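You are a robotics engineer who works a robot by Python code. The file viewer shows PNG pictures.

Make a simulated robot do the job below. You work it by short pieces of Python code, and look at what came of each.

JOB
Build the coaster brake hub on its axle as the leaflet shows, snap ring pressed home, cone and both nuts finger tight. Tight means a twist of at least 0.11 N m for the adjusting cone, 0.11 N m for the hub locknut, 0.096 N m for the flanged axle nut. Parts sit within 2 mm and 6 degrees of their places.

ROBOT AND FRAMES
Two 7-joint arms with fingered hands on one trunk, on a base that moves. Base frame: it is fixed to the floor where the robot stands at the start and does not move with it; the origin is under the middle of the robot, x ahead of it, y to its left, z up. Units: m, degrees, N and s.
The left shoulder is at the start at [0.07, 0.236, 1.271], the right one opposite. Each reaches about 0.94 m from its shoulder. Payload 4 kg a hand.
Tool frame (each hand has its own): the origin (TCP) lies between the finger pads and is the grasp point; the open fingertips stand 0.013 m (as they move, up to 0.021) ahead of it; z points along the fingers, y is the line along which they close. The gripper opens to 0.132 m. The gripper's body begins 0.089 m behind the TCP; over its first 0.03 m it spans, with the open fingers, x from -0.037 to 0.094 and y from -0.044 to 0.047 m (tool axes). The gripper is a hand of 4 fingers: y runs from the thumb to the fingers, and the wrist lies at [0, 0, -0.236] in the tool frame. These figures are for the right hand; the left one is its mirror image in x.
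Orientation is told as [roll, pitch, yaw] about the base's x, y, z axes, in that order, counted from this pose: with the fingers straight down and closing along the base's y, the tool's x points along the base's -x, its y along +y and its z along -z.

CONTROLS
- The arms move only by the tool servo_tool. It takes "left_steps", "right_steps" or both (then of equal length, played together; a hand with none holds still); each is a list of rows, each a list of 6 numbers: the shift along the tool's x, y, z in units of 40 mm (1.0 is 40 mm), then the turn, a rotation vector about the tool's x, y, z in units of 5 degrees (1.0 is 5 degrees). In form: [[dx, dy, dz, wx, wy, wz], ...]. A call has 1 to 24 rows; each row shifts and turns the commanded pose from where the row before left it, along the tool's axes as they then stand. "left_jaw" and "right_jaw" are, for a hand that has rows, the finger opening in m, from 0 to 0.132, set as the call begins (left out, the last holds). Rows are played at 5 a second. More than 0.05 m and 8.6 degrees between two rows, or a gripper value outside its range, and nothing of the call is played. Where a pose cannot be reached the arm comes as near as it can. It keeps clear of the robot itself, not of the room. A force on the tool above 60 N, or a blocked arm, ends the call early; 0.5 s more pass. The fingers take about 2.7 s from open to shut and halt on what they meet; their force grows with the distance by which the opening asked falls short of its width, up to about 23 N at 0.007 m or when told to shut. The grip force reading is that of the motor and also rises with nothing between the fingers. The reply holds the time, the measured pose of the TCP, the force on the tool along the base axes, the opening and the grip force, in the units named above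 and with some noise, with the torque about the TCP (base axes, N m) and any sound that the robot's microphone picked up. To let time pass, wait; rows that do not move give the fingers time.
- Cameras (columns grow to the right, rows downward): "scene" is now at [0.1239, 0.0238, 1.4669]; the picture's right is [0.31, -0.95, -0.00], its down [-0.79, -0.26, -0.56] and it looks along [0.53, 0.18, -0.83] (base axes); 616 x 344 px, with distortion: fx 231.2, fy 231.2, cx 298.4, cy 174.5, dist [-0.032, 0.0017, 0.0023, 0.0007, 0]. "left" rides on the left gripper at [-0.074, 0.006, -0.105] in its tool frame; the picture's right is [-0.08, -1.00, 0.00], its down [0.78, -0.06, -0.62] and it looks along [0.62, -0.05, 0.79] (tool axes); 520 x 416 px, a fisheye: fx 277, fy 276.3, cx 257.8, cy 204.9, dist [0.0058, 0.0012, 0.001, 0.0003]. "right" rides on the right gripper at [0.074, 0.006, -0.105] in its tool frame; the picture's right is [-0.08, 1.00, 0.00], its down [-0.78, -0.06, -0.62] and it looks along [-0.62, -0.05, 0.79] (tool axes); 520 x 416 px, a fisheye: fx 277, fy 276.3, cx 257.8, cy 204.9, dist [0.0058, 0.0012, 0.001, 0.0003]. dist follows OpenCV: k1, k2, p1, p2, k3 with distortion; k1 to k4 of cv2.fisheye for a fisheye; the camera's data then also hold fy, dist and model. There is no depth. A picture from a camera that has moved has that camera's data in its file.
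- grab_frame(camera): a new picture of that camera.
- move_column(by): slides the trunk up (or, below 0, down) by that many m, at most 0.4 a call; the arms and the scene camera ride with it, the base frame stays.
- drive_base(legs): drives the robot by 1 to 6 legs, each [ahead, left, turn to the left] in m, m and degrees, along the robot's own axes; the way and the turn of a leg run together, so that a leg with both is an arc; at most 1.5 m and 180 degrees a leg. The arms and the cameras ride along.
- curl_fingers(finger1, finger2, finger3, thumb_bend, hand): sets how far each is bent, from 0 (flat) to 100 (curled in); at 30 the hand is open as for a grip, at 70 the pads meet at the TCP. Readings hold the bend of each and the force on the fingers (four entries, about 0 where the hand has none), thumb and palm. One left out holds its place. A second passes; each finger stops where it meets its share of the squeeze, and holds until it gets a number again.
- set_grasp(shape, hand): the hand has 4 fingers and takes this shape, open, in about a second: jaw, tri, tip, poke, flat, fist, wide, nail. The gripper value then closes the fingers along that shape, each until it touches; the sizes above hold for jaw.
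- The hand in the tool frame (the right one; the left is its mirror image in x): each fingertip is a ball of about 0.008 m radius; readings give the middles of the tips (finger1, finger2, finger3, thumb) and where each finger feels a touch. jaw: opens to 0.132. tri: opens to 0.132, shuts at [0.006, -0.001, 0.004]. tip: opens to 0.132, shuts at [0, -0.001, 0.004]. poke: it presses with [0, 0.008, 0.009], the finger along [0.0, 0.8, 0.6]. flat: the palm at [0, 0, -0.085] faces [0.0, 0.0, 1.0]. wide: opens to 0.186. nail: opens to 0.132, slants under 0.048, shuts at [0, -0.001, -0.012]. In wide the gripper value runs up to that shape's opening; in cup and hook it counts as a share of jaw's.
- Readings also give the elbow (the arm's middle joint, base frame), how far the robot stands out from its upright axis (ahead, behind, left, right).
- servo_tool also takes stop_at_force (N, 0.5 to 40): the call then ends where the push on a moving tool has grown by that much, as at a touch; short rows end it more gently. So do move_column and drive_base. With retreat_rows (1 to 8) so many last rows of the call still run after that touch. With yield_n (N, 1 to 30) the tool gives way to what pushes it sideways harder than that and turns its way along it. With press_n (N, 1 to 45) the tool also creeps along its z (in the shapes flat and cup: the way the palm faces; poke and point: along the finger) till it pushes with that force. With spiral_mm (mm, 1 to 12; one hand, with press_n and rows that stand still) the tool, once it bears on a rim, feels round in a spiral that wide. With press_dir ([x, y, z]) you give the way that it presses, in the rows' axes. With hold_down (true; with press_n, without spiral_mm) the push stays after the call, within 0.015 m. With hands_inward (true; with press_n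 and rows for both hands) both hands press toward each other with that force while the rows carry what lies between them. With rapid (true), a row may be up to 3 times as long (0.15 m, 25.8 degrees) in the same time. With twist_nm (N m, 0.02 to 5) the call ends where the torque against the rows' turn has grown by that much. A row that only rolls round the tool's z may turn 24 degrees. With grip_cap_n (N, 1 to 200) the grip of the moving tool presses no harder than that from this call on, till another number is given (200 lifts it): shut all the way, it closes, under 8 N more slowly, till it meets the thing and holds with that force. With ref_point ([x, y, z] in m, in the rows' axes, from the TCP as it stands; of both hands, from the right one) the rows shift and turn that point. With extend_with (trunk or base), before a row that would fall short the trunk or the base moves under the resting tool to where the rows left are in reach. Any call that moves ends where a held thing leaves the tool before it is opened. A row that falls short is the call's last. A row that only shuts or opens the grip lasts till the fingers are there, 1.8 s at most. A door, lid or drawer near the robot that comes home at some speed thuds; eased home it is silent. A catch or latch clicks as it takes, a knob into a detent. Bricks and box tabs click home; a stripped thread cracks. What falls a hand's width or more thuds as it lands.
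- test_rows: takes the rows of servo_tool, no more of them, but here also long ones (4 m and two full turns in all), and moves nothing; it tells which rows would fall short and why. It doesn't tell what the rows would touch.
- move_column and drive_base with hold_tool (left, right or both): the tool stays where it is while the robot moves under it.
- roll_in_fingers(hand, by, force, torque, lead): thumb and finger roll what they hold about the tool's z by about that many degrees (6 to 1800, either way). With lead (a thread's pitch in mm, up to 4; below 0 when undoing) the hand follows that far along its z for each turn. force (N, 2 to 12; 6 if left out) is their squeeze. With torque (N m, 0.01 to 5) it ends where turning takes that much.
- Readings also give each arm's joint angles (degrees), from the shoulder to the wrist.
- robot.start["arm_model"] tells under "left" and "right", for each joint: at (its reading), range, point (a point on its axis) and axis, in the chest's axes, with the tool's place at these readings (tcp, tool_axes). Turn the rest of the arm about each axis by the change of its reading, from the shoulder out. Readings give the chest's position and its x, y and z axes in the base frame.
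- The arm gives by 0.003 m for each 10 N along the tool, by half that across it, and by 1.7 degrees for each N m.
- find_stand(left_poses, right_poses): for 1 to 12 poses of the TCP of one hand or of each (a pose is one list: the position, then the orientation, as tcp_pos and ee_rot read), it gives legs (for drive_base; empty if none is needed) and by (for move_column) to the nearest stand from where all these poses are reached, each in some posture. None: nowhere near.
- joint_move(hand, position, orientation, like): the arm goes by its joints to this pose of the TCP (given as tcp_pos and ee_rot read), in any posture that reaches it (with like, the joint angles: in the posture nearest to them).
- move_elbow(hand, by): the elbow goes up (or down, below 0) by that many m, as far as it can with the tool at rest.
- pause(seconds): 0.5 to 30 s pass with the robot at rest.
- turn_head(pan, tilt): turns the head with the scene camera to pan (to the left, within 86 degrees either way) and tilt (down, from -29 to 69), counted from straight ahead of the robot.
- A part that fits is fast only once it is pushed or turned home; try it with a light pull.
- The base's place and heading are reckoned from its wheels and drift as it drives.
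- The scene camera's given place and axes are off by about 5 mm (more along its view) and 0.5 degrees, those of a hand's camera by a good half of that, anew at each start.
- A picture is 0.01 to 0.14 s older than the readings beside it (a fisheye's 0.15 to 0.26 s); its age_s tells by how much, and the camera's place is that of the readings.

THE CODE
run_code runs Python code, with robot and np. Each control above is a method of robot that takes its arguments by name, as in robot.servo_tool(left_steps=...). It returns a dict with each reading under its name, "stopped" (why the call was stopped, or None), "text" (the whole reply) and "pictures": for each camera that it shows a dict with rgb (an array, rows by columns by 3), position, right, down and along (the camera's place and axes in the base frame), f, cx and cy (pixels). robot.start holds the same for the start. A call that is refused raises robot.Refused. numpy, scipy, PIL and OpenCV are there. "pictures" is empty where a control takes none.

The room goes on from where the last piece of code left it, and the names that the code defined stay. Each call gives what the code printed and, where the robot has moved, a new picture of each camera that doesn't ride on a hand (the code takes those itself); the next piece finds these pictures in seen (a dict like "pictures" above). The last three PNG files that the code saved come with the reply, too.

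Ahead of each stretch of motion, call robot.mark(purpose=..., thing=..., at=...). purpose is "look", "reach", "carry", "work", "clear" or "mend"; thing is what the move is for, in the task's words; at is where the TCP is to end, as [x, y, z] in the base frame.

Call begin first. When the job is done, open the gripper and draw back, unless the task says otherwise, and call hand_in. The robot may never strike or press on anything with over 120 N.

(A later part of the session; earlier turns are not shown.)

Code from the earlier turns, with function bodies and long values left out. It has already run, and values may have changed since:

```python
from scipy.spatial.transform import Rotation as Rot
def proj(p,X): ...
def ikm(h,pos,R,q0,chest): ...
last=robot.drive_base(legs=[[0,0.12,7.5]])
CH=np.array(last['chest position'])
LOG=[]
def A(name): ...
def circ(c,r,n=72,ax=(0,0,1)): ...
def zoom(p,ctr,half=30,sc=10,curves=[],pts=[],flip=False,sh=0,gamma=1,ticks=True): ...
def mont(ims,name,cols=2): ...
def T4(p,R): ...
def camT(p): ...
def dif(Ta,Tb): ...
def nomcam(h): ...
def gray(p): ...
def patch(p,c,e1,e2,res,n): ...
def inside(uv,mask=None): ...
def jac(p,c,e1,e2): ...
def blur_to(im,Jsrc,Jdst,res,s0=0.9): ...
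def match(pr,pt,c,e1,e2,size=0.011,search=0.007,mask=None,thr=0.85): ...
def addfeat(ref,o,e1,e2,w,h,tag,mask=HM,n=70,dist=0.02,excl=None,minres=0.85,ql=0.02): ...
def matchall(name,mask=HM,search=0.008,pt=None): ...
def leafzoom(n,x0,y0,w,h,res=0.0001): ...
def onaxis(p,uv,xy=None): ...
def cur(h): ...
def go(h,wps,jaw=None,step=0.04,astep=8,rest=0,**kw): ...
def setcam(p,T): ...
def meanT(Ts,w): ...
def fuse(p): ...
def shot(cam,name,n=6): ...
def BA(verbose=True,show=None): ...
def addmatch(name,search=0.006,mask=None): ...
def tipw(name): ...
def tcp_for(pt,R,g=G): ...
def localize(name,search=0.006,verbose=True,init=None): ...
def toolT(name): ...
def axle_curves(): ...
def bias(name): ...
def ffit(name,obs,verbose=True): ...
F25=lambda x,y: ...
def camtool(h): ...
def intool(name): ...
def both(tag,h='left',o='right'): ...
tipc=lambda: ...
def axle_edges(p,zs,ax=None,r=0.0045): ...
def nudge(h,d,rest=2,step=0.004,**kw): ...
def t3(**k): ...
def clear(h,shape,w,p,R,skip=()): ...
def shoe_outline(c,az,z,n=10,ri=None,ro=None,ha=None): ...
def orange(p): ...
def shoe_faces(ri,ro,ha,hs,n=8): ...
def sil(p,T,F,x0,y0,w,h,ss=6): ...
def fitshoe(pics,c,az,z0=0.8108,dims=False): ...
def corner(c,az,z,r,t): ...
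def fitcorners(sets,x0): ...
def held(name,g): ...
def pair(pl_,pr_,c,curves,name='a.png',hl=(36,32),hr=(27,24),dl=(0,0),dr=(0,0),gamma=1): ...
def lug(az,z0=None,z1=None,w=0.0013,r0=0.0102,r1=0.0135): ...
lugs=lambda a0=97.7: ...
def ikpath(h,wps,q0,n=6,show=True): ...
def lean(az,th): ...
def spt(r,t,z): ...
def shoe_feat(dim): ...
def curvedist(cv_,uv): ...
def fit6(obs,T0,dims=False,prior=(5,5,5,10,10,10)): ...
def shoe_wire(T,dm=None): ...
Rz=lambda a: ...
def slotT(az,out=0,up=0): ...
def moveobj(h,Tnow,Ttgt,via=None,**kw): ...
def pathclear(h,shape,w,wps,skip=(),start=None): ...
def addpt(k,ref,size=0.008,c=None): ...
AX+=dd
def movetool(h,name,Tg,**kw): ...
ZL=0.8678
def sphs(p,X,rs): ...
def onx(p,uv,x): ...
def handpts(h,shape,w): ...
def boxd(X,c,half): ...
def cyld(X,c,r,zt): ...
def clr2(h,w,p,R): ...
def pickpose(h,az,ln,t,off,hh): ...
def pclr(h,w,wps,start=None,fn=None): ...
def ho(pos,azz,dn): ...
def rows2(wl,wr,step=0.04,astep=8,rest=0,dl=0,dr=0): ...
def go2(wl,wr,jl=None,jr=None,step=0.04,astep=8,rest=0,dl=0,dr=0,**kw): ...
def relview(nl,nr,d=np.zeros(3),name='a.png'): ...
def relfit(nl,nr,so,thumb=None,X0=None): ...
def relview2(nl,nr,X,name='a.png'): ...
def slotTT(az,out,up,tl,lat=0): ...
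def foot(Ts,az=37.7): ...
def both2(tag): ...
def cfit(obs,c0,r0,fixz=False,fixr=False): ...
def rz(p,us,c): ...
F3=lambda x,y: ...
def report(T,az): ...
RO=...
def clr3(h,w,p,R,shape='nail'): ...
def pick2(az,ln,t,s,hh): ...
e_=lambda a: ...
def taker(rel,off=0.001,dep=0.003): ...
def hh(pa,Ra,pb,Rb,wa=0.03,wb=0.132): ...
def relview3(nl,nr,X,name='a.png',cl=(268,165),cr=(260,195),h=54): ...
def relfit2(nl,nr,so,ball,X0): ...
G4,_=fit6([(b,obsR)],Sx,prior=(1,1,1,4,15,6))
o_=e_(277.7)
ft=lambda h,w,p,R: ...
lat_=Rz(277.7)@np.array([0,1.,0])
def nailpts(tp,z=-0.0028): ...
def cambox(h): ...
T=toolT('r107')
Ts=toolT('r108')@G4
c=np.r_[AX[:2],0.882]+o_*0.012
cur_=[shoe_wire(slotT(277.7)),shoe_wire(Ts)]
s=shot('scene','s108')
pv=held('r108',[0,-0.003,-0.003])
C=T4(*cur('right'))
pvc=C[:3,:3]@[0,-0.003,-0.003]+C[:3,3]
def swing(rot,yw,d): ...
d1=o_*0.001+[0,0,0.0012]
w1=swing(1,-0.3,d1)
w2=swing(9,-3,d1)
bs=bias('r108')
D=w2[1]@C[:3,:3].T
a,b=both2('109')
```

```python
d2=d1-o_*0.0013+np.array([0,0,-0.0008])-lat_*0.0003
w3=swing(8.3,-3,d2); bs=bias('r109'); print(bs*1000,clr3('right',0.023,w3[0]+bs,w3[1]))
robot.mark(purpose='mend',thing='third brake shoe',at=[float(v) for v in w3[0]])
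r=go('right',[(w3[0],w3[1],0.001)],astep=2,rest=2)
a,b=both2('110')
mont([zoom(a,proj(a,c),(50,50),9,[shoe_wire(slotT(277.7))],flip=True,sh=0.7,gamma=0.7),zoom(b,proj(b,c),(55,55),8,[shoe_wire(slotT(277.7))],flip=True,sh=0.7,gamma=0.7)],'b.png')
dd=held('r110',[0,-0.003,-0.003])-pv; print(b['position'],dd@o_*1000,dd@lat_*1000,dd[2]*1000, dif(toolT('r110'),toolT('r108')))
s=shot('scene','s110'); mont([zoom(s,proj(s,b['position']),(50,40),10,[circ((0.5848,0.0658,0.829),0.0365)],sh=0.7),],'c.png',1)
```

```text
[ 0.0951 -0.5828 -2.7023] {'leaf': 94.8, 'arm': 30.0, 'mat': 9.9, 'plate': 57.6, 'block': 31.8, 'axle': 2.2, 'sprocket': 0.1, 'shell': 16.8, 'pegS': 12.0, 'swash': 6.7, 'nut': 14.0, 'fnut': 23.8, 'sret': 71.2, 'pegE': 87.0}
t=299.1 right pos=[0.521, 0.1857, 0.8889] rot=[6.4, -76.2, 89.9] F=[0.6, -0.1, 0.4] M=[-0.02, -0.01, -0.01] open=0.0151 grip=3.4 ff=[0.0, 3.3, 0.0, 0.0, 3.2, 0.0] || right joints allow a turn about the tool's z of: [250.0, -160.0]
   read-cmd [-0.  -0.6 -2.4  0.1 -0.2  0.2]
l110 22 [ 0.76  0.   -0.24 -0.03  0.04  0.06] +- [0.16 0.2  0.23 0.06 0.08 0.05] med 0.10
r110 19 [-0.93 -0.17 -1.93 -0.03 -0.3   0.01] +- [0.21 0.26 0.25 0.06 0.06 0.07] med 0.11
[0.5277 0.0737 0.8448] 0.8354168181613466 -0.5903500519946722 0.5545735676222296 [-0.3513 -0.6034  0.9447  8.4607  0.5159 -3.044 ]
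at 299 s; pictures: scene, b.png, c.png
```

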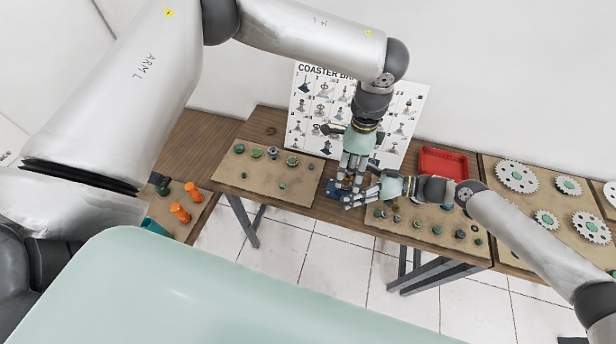

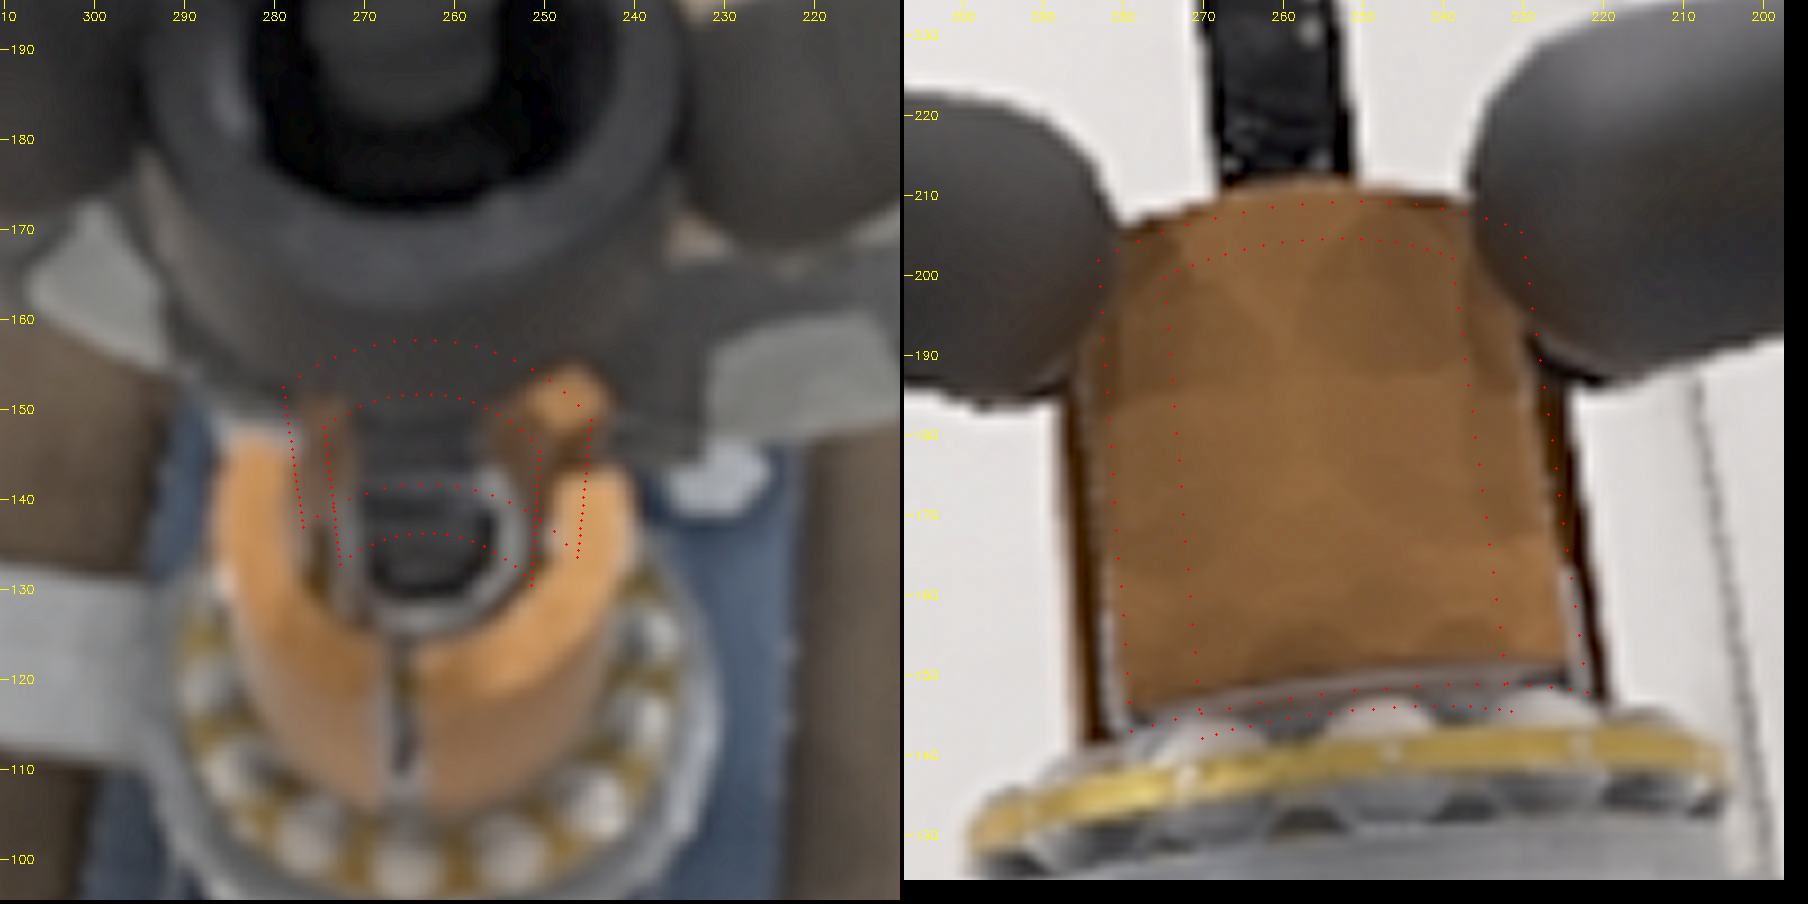

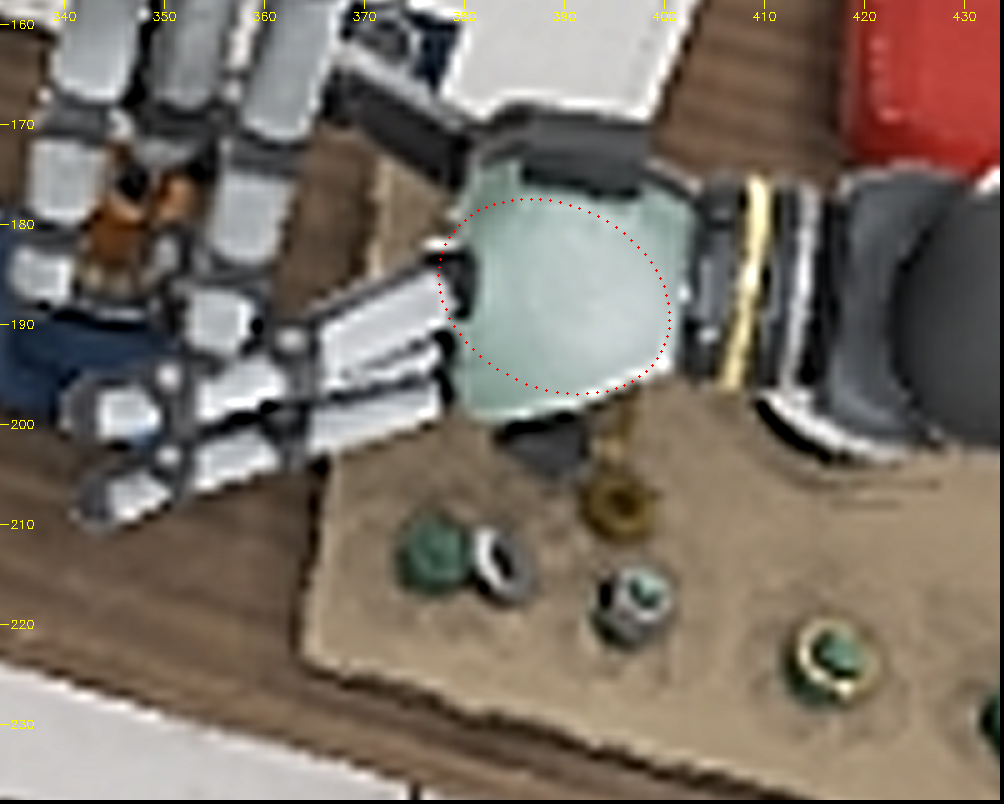

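```python
d3=d2-o_*0.0003+np.array([0,0,-0.0007])+lat_*0.0002
w4=swing(8.0,-2.6,d3)
robot.mark(purpose='mend',thing='third brake shoe',at=[float(v) for v in w4[0]])
r=go('right',[(w4[0],w4[1],0.001)],astep=2,rest=2)
a,b=both2('111')
mont([zoom(a,proj(a,c),(50,50),9,[shoe_wire(slotT(277.7))],flip=True,sh=0.7,gamma=0.7),zoom(b,proj(b,c),(55,55),8,[shoe_wire(slotT(277.7))],flip=True,sh=0.7,gamma=0.7)],'b.png')
dd=held('r111',[0,-0.003,-0.003])-pv; print(b['position'],dd@o_*1000,dd@lat_*1000,dd[2]*1000, dif(toolT('r111'),toolT('r108')))
print([ (k,v) for k,v in r.items() if 'right' in k and ('tip' in k or 'touch' in k)])
```

```text
t=299.8 right pos=[0.5212, 0.1862, 0.8887] rot=[7.5, -75.6, 88.7] F=[1.2, 0.0, -0.2] M=[0.03, 0.0, -0.03] open=0.0147 grip=3.1 ff=[0.1, 3.4, 0.1, 0.1, 3.3, 0.0] || right joints allow a turn about the tool's z of: [250.0, -160.0]
   read-cmd [ 0.1 -0.4 -1.9 -0.2  0.1 -0.3]
l111 22 [ 0.77 -0.   -0.28 -0.03  0.04  0.07] +- [0.15 0.2  0.22 0.06 0.08 0.05] med 0.10
r111 19 [ 0.06 -0.51 -1.93 -0.23 -0.16 -0.15] +- [0.2  0.26 0.25 0.05 0.06 0.07] med 0.10
[0.5286 0.0733 0.8456] 0.9749334532040598 0.47583211282885307 0.1910578071392388 [ 0.7193 -0.6081  0.568   7.8283  0.7617 -3.0274]
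[('right_fingertips', [[0.0229, 0.0904, -0.0034], [0.0002, 0.0141, -0.0098], [-0.0228, 0.0895, -0.0027], [-0.0006, -0.0206, -0.0125]]), ('right_touch', [None, [0.0022, 0.0089, -0.0031], None, [-0.0011, -0.015, -0.0025]])]
at 300 s; pictures: scene, b.png
```

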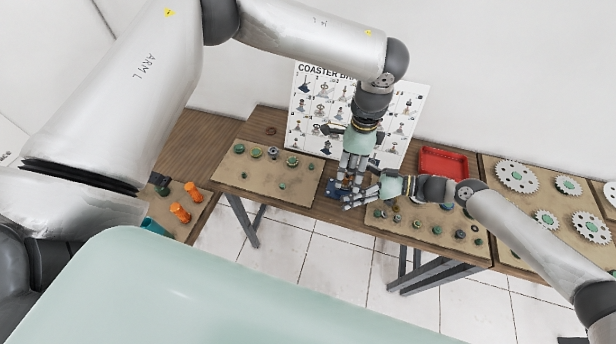

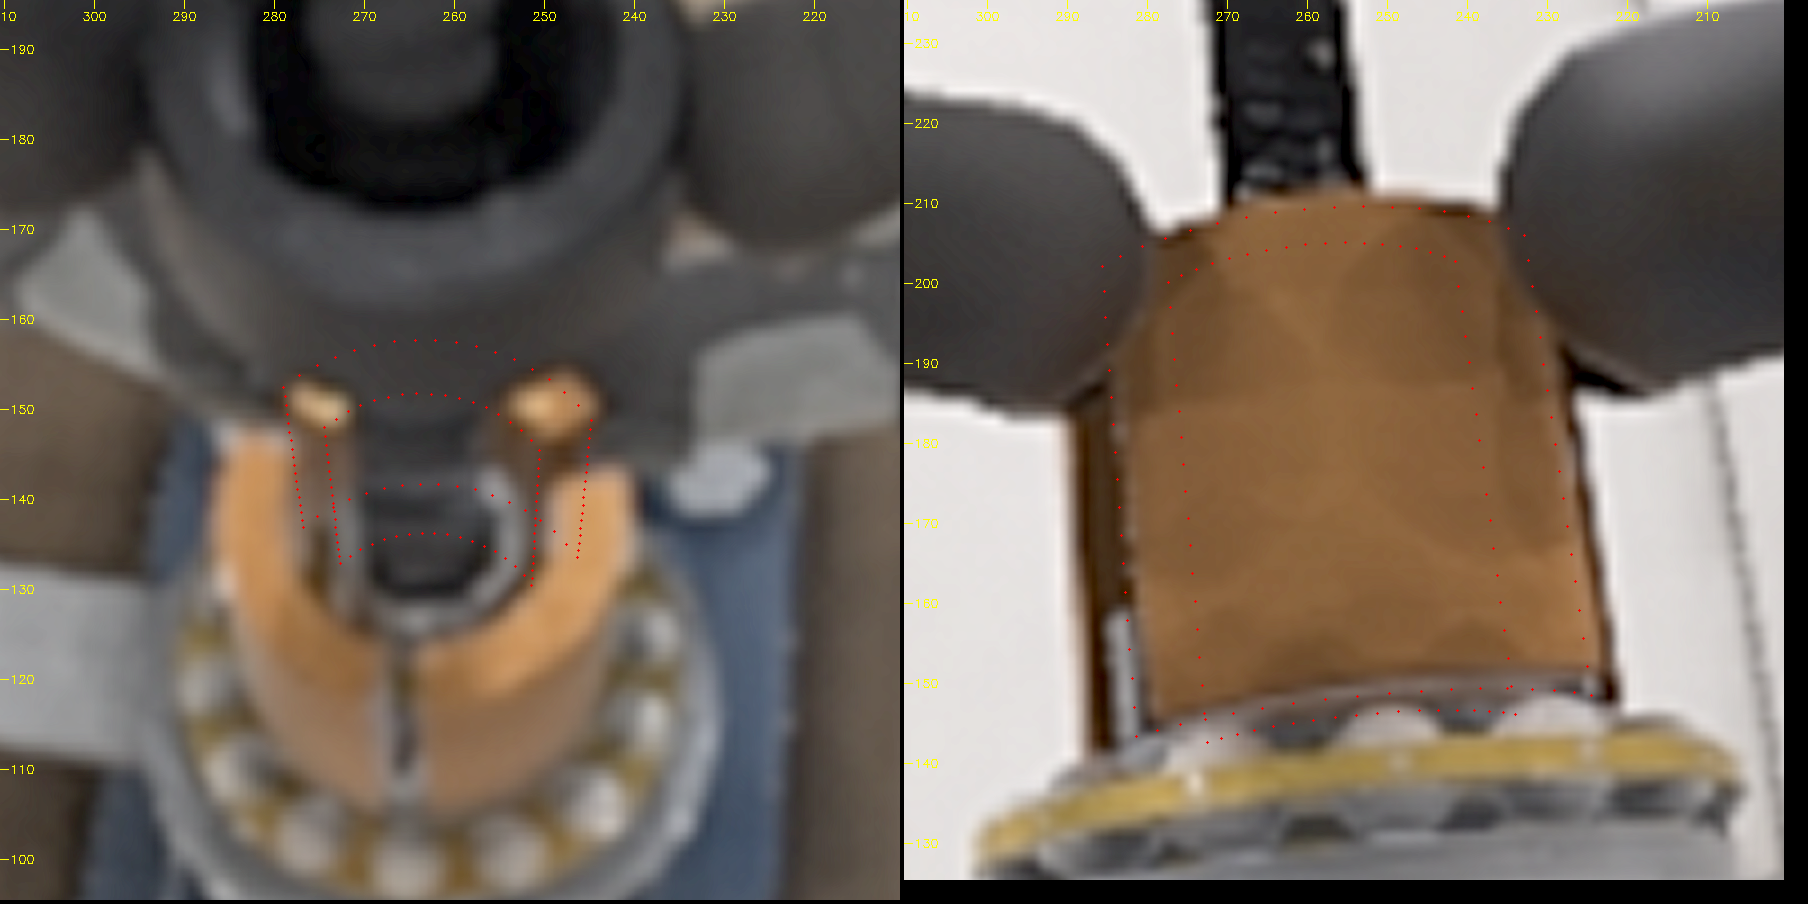

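```python
ims=[zoom(A(n),(262,143),(34,20),13,[shoe_wire(slotT(277.7))],flip=True,sh=0.7,gamma=0.6) for n in ('l108','l109','l110','l111')]
mont(ims,'a.png',2)
ims=[zoom(A(n),(254,178),(44,40),10,[],flip=True,sh=0.7,gamma=0.7) for n in ('r108','r109','r110','r111')]
mont(ims,'b.png',2)
a=A('l111'); P0=np.r_[AX[:2],0.8938]+o_*0.007
print([(proj(a,P0+d*0.001)-proj(a,P0)).round(2) for d in (o_,lat_,np.array([0,0,1.]))])
```

```text
[array([-0.19,  1.32]), array([1.49, 0.16]), array([0.02, 0.66])]
at 300 s; pictures: a.png, b.png
```

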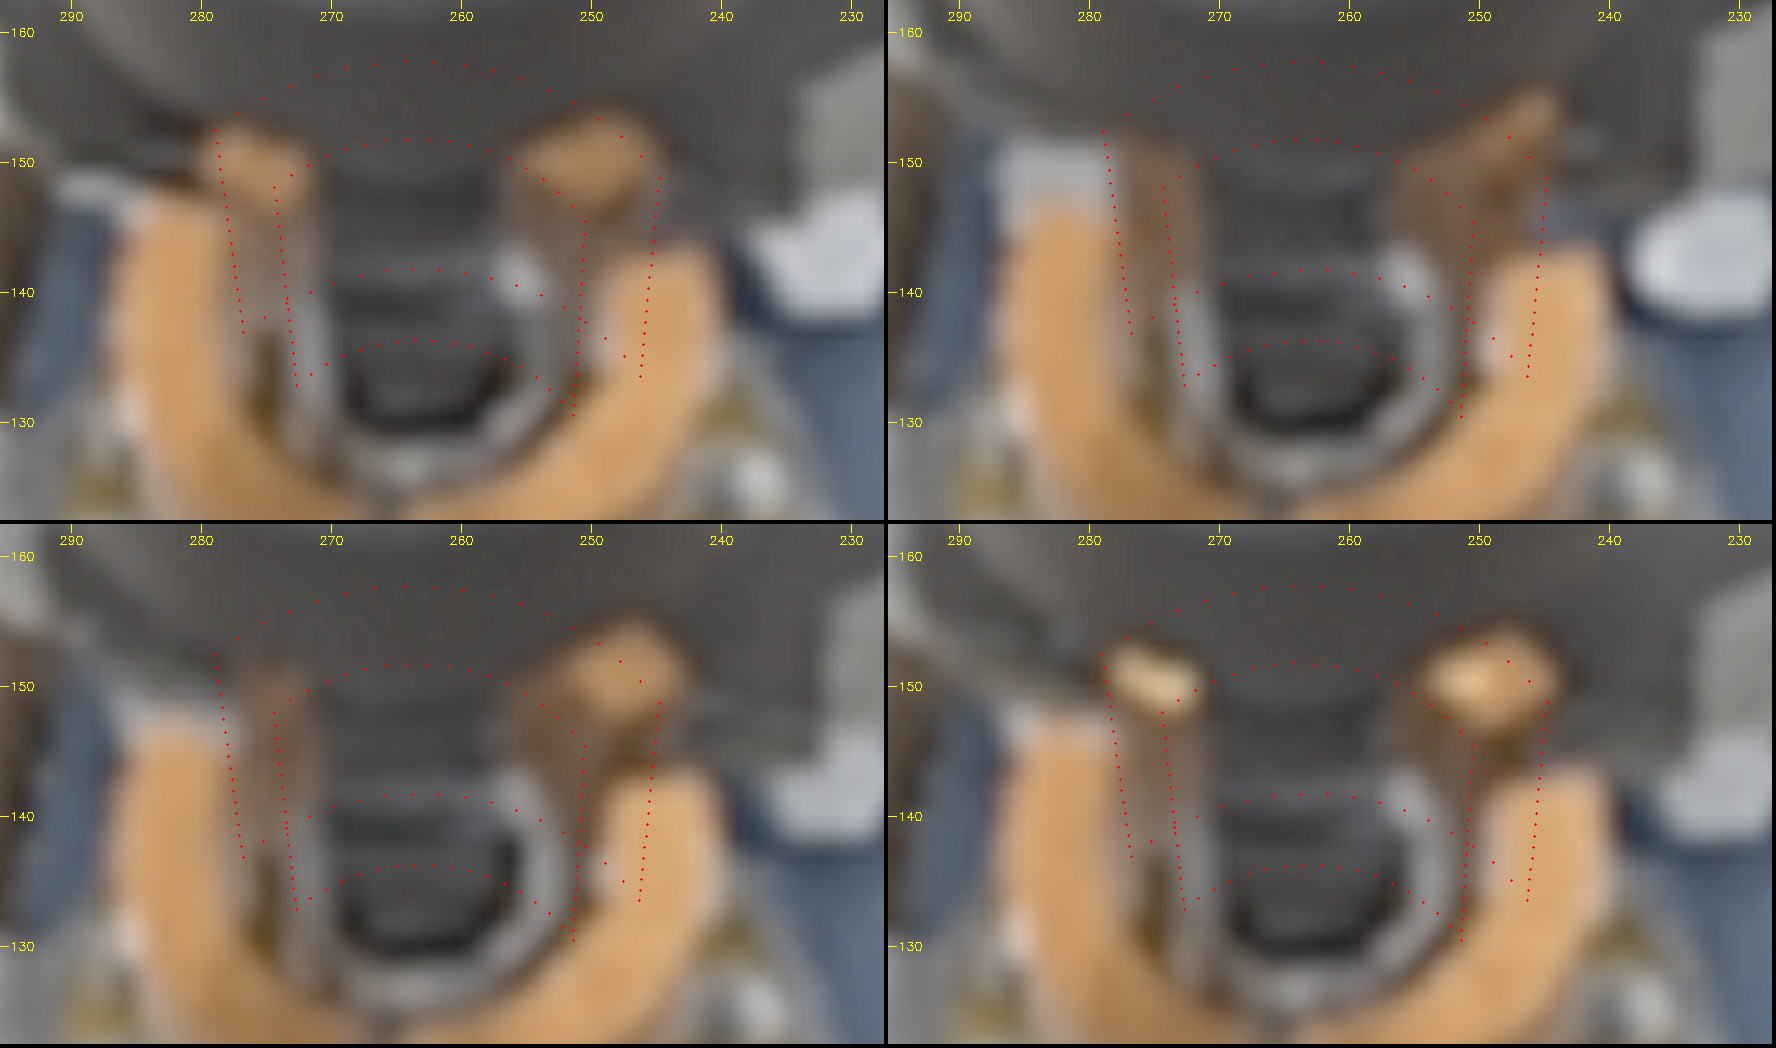

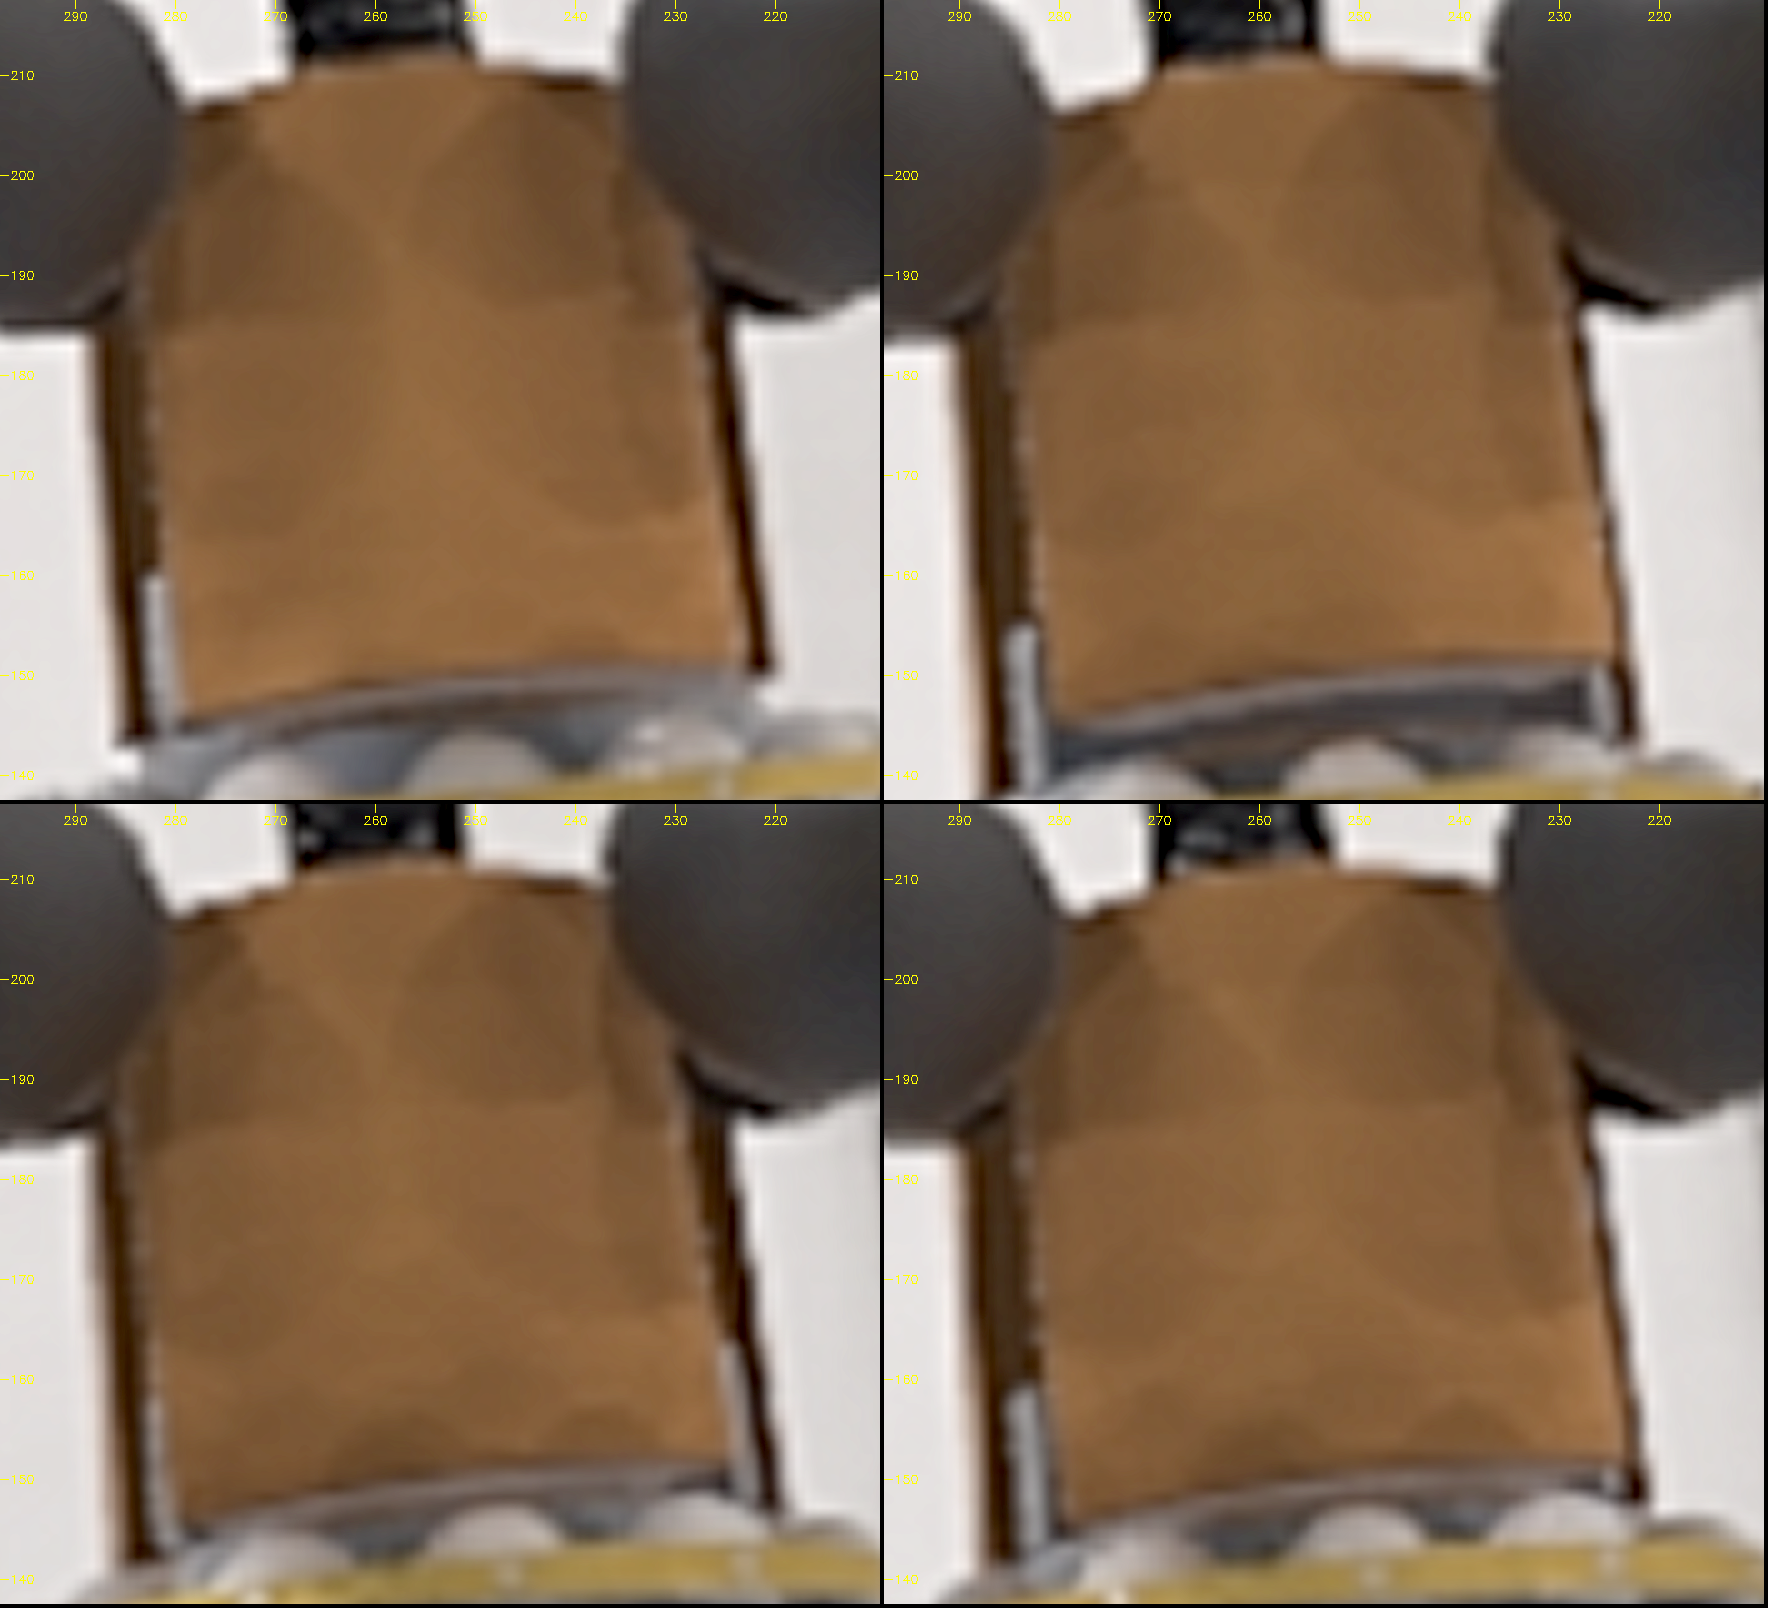

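```python
seen_=set()
for L in LOG:
    for h in ('left','right'):
        ft=L.get(h+'_fingertips')
        if ft and ft[0][1]>0.085 and ft[1][2]<-0.002:
            k=[x for x in L if h in x and 'open' in x][0]
            key=round(L[k],3)
            if key not in seen_: seen_.add(key)
            else: continue
            print(h,L[k],ft[1],ft[3])
```

```text
left 0.0329 [0.0004, 0.0223, -0.0106] [0.0007, -0.0283, -0.0123]
left 0.0286 [-0.0002, 0.0231, -0.011] [-0.0003, -0.0245, -0.0125]
left 0.0001 [-0.0002, 0.0026, -0.0115] [0.0008, -0.0112, -0.0133]
left 0.0342 [-0.0001, 0.0268, -0.0116] [0.0006, -0.0255, -0.0113]
left 0.0305 [-0.0003, 0.0228, -0.0106] [0.0006, -0.0255, -0.0113]
left 0.0127 [0.0002, 0.012, -0.0115] [-0.0004, -0.0186, -0.0127]
left 0.0114 [0.0002, 0.012, -0.0115] [0.0003, -0.0177, -0.0123]
left 0.0094 [0.0006, 0.0122, -0.0102] [-0.0003, -0.0177, -0.0121]
left 0.0252 [-0.0002, 0.0207, -0.0095] [0.0003, -0.0235, -0.0121]
left 0.0101 [-0.0001, 0.0122, -0.011] [0.0002, -0.0164, -0.0117]
left 0.0308 [0.0004, 0.0241, -0.0107] [0.0002, -0.0244, -0.0122]
left 0.0319 [0.0004, 0.0241, -0.0107] [0.0, -0.0263, -0.0134]
left 0.0162 [0.0001, 0.015, -0.011] [0.0001, -0.0196, -0.013]
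left 0.0139 [0.0002, 0.0144, -0.0101] [-0.0007, -0.0185, -0.0138]
left 0.0145 [0.0, 0.0145, -0.0112] [0.0001, -0.0189, -0.0124]
left 0.0177 [0.0002, 0.0162, -0.0102] [-0.0002, -0.0203, -0.0131]
left 0.0257 [0.0001, 0.0206, -0.0113] [-0.0004, -0.0233, -0.0131]
left 0.0165 [0.0006, 0.016, -0.0116] [-0.0003, -0.0187, -0.0118]
left 0.0283 [0.0001, 0.0213, -0.0113] [-0.0003, -0.0246, -0.0121]
right 0.0358 [-0.0005, 0.0263, -0.0108] [-0.0004, -0.0285, -0.0123]
left 0.0272 [0.0, 0.0215, -0.0113] [-0.0001, -0.0236, -0.0121]
at 300 s; pictures: none, as the robot has not moved
```

```python
robot.mark(purpose='clear',thing='third brake shoe',at=[float(v) for v in cur('right')[0]])
r=go('right',[],jaw=0.028,rest=3)
print(r['text'][-300:])
a,b=both2('112')
mont([zoom(a,proj(a,c),(50,50),9,[shoe_wire(slotT(277.7))],flip=True,sh=0.7,gamma=0.7),zoom(b,proj(b,c),(55,55),8,[shoe_wire(slotT(277.7))],flip=True,sh=0.7,gamma=0.7)],'b.png')
```

```text
t=301.7 right pos=[0.5212, 0.1861, 0.8888] rot=[7.5, -75.6, 88.7] F=[0.1, 0.2, -0.1] M=[-0.03, -0.02, 0.0] open=0.0271 grip=0.0 ff=[0.0, 0.1, 0.1, 0.0, 0.1, 0.0] || right joints allow a turn about the tool's z of: [250.0, -160.0]
   read-cmd [ 0.1 -0.5 -1.8 -0.2  0.1 -0.3]
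.0, -160.0]
trunk travel left (down, up): [-0.745, 0.195]
robot x, y, heading: [-0.0037, 0.1164, 7.8]
stands out: [0.607, 0.288, 0.316, 0.527]
chest position: [-0.0019, 0.1201, 1.267]
chest axes: [[0.9911, 0.133, -0.0041], [-0.133, 0.9911, 0.001], [0.0042, -0.0004, 1.0]]
head pan, tilt: [18.2, 55.6]
l112 21 [ 0.75  0.11 -0.23 -0.04  0.04  0.05] +- [0.16 0.2  0.23 0.06 0.08 0.05] med 0.09
r112 19 [-0.41 -0.18 -1.92 -0.19 -0.18 -0.13] +- [0.2  0.26 0.25 0.05 0.06 0.07] med 0.08
at 302 s; pictures: scene, b.png
```

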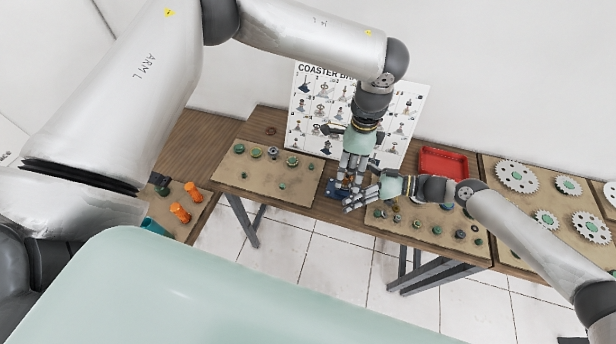

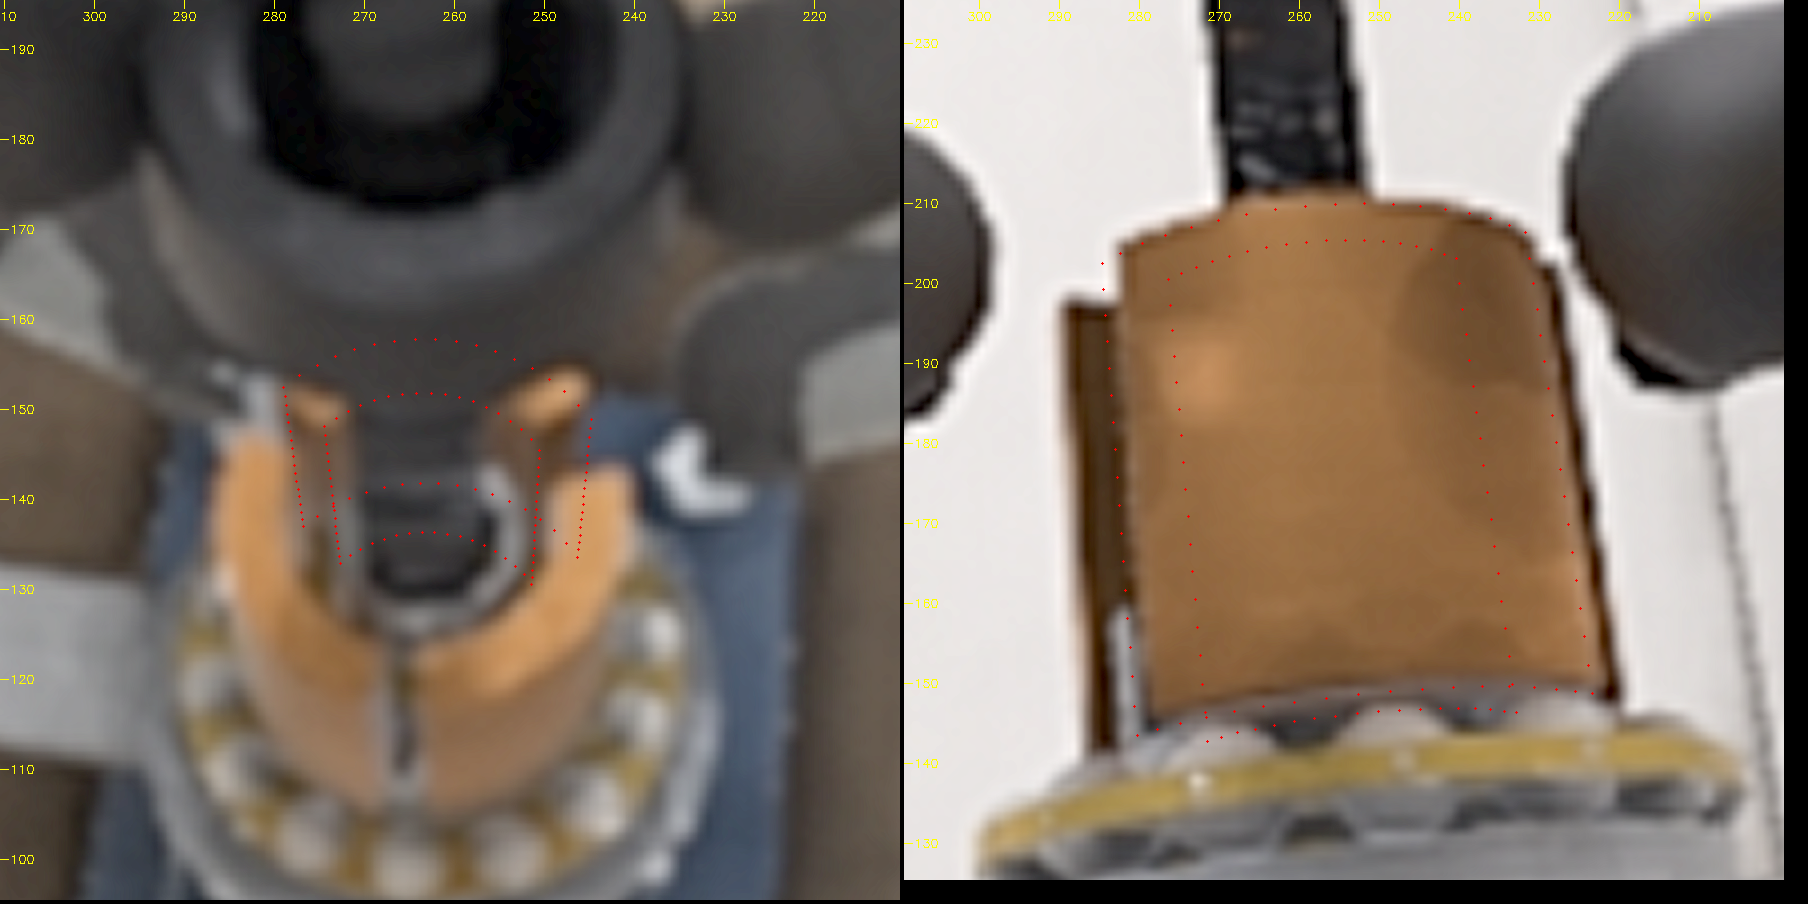

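```python
ims=[zoom(A('l112'),(262,140),(30,24),15,[],flip=True,sh=0.7,gamma=0.6),zoom(A('r112'),(254,178),(40,40),11,[],flip=True,sh=0.7,gamma=0.7)]
mont(ims,'a.png',2)
ims=[zoom(A('l112'),(262,135),(30,30),15,[shoe_wire(slotT(az)) for az in (277.7,37.7,157.7)],flip=True,sh=0.7,gamma=0.6)]
mont(ims,'b.png',1)
```

```text
at 302 s; pictures: a.png, b.png
```

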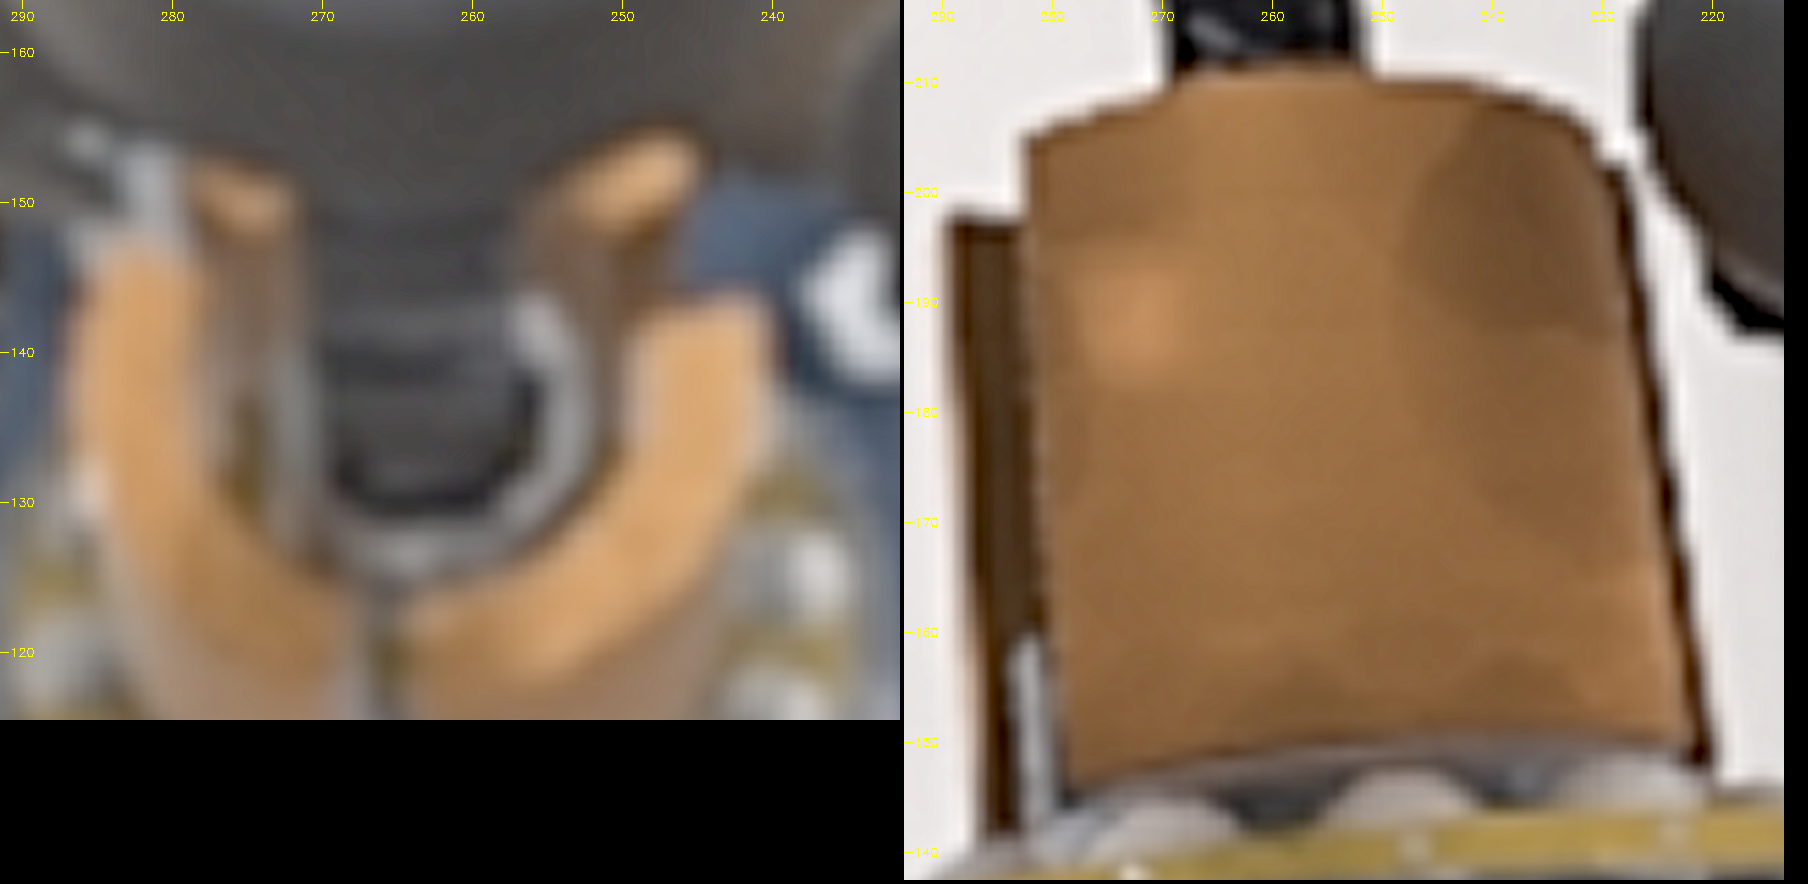

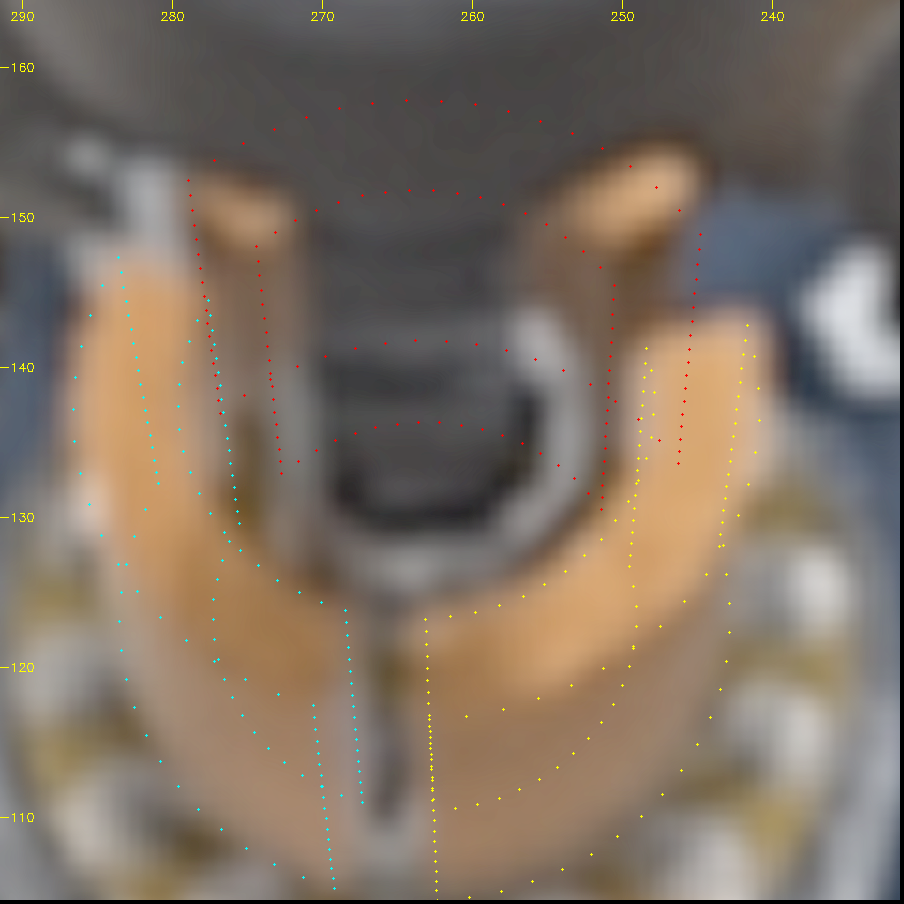

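```python
bs=bias('r112'); print(bs*1000)
pc,Rc=cur('right')
Rp=Rz(0.0)@Rot.from_rotvec(np.radians(-10.5)*lat_).as_matrix()@Rc
print('lean',np.degrees(np.arccos(-Rp[2,2])),'az',np.degrees(np.arctan2(-Rp[1,2],-Rp[0,2]))%360)
NT=np.array([0,-0.0035,-0.003])
tipw=np.r_[AX[:2],0.8735]+o_*0.0195-lat_*0.0005
pp=tipw-Rp@NT
w=[(pc+o_*0.013+[0,0,0.001],Rot.from_rotvec(np.radians(-3)*lat_).as_matrix()@Rc,0.005),(pp-bs+o_*0.002,Rp,0.005),(pp-bs,Rp,0.002)]
pclr('right',0.02,[(x[0]+bs,x[1]) for x in w],start=(pc+bs,Rc),fn=clr3)
print(hh(*cur('left'),pp,Rp,0.03,0.0))
print(ikpath('right',[(pc,Rc)]+[x[:2] for x in w],last['right_joints'] if 'right_joints' in last else [v for k,v in last.items() if 'right' in k and 'joint' in k and len(v)==7][0])[1])
print([k for k in last.keys()])
```

```text
[-0.2988 -0.5532 -2.6267]
lean 65.4140417669488 az 276.66511018772
{'mat': 10.7, 'axle': 1.6, 'sprocket': -0.1, 'shell': 17.6, 'pegS': 13.4, 'swash': 7.7, 'nut': 12.9, 'fnut': 17.4}
{'arm': 22.9, 'mat': 17.7, 'block': 18.0, 'axle': 3.1, 'sprocket': 5.8, 'pegS': 23.3, 'swash': 13.6, 'nut': 13.5, 'fnut': 15.0}
{'arm': 21.6, 'mat': 18.3, 'block': 17.8, 'axle': 2.2, 'sprocket': 7.4, 'pegS': 23.0, 'swash': 13.2, 'nut': 13.6, 'fnut': 15.1}
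45.7
   [0.523 0.174 0.892] [ 55.  45. -84.  87. -23.  35. -44.] 0.0 57 [ 0.35 -0.3   1.12]
   [0.521 0.174 0.875] [ 59.  44. -87.  89. -26.  29. -44.] 0.0 55 [ 0.35 -0.29  1.13]
   [0.521 0.176 0.875] [ 59.  44. -87.  89. -26.  29. -44.] 0.0 55 [ 0.36 -0.29  1.13]
0.0012719006687638612
['stopped', 'text', 't', 'left_tcp_pos', 'left_ee_rot', 'left_force', 'left_mean force', 'left_moment', 'left_opening', 'left_grasp_force', 'left_shape', 'left_bend', 'left_finger forces', 'left_fingertips', 'left_touch', 'left_joint angles', 'left_elbow', 'right_tcp_pos', 'right_ee_rot', 'right_force', 'right_mean force', 'right_moment', 'right_opening', 'right_grasp_force', 'right_shape', 'right_bend', 'right_finger forces', 'right_fingertips', 'right_joint angles', 'right_elbow', "right joints allow a turn about the tool's z of", 'trunk travel left (down, up)', 'robot x, y, heading', 'stands out', 'chest position', 'chest axes', 'head pan, tilt', 'pictures']
at 302 s; pictures: none, as the robot has not moved
```

```python
robot.mark(purpose='mend',thing='third brake shoe',at=[float(v) for v in pp])
r=go('right',w[:1],astep=4)
r=go('right',w[1:],jaw=0.0,astep=3,rest=3)
a,b=both2('113')
tp=held('r113',NT); print('tip',(tp-np.r_[AX[:2],0])@o_*1000,(tp-np.r_[AX[:2],0])@lat_*1000,tp[2], r['right_fingertips'])
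mont([zoom(a,proj(a,c),(50,50),9,[shoe_wire(slotT(277.7))],[tp],flip=True,sh=0.7,gamma=0.7),zoom(b,proj(b,c),(55,55),8,[shoe_wire(slotT(277.7))],[tp],flip=True,sh=0.7,gamma=0.7)],'b.png')
```

```text
t=302.8 right pos=[0.5217, 0.1725, 0.8895] rot=[4.9, -72.6, 91.2] F=[-0.2, 0.4, -0.5] M=[-0.03, -0.03, 0.03] open=0.0271 grip=0.0 ff=[0.0, 0.1, 0.0, 0.0, 0.1, 0.0] || right joints allow a turn about the tool's z of: [250.0, -160.0]
   read-cmd [-1.2 -1.3 -2.1 -0.2 -0.2 -0.3]
t=304.9 right pos=[0.5188, 0.1765, 0.8729] rot=[3.4, -65.6, 92.7] F=[0.7, -0.4, -0.4] M=[-0.02, 0.03, 0.05] open=0.0 grip=4.7 ff=[0.0, 0.0, 0.0, 0.1, 0.0, 0.1] || right joints allow a turn about the tool's z of: [240.0, -160.0]
   read-cmd [-2.   0.  -2.1  0.2 -0.  -0.2]
l113 22 [ 0.77  0.07 -0.1  -0.05  0.07  0.05] +- [0.15 0.19 0.2  0.06 0.07 0.05] med 0.09
r113 23 [-0.34  0.91 -2.24 -0.06 -0.17 -0.16] +- [0.05 0.14 0.08 0.03 0.03 0.03] med 0.10
tip 18.077667174842453 -1.0898685306319584 0.8729742130298936 [[0.0222, 0.0955, -0.0067], [0.0001, 0.0037, -0.0107], [-0.0233, 0.0957, -0.0062], [0.0003, -0.0084, -0.0124]]
at 305 s; pictures: scene, b.png
```

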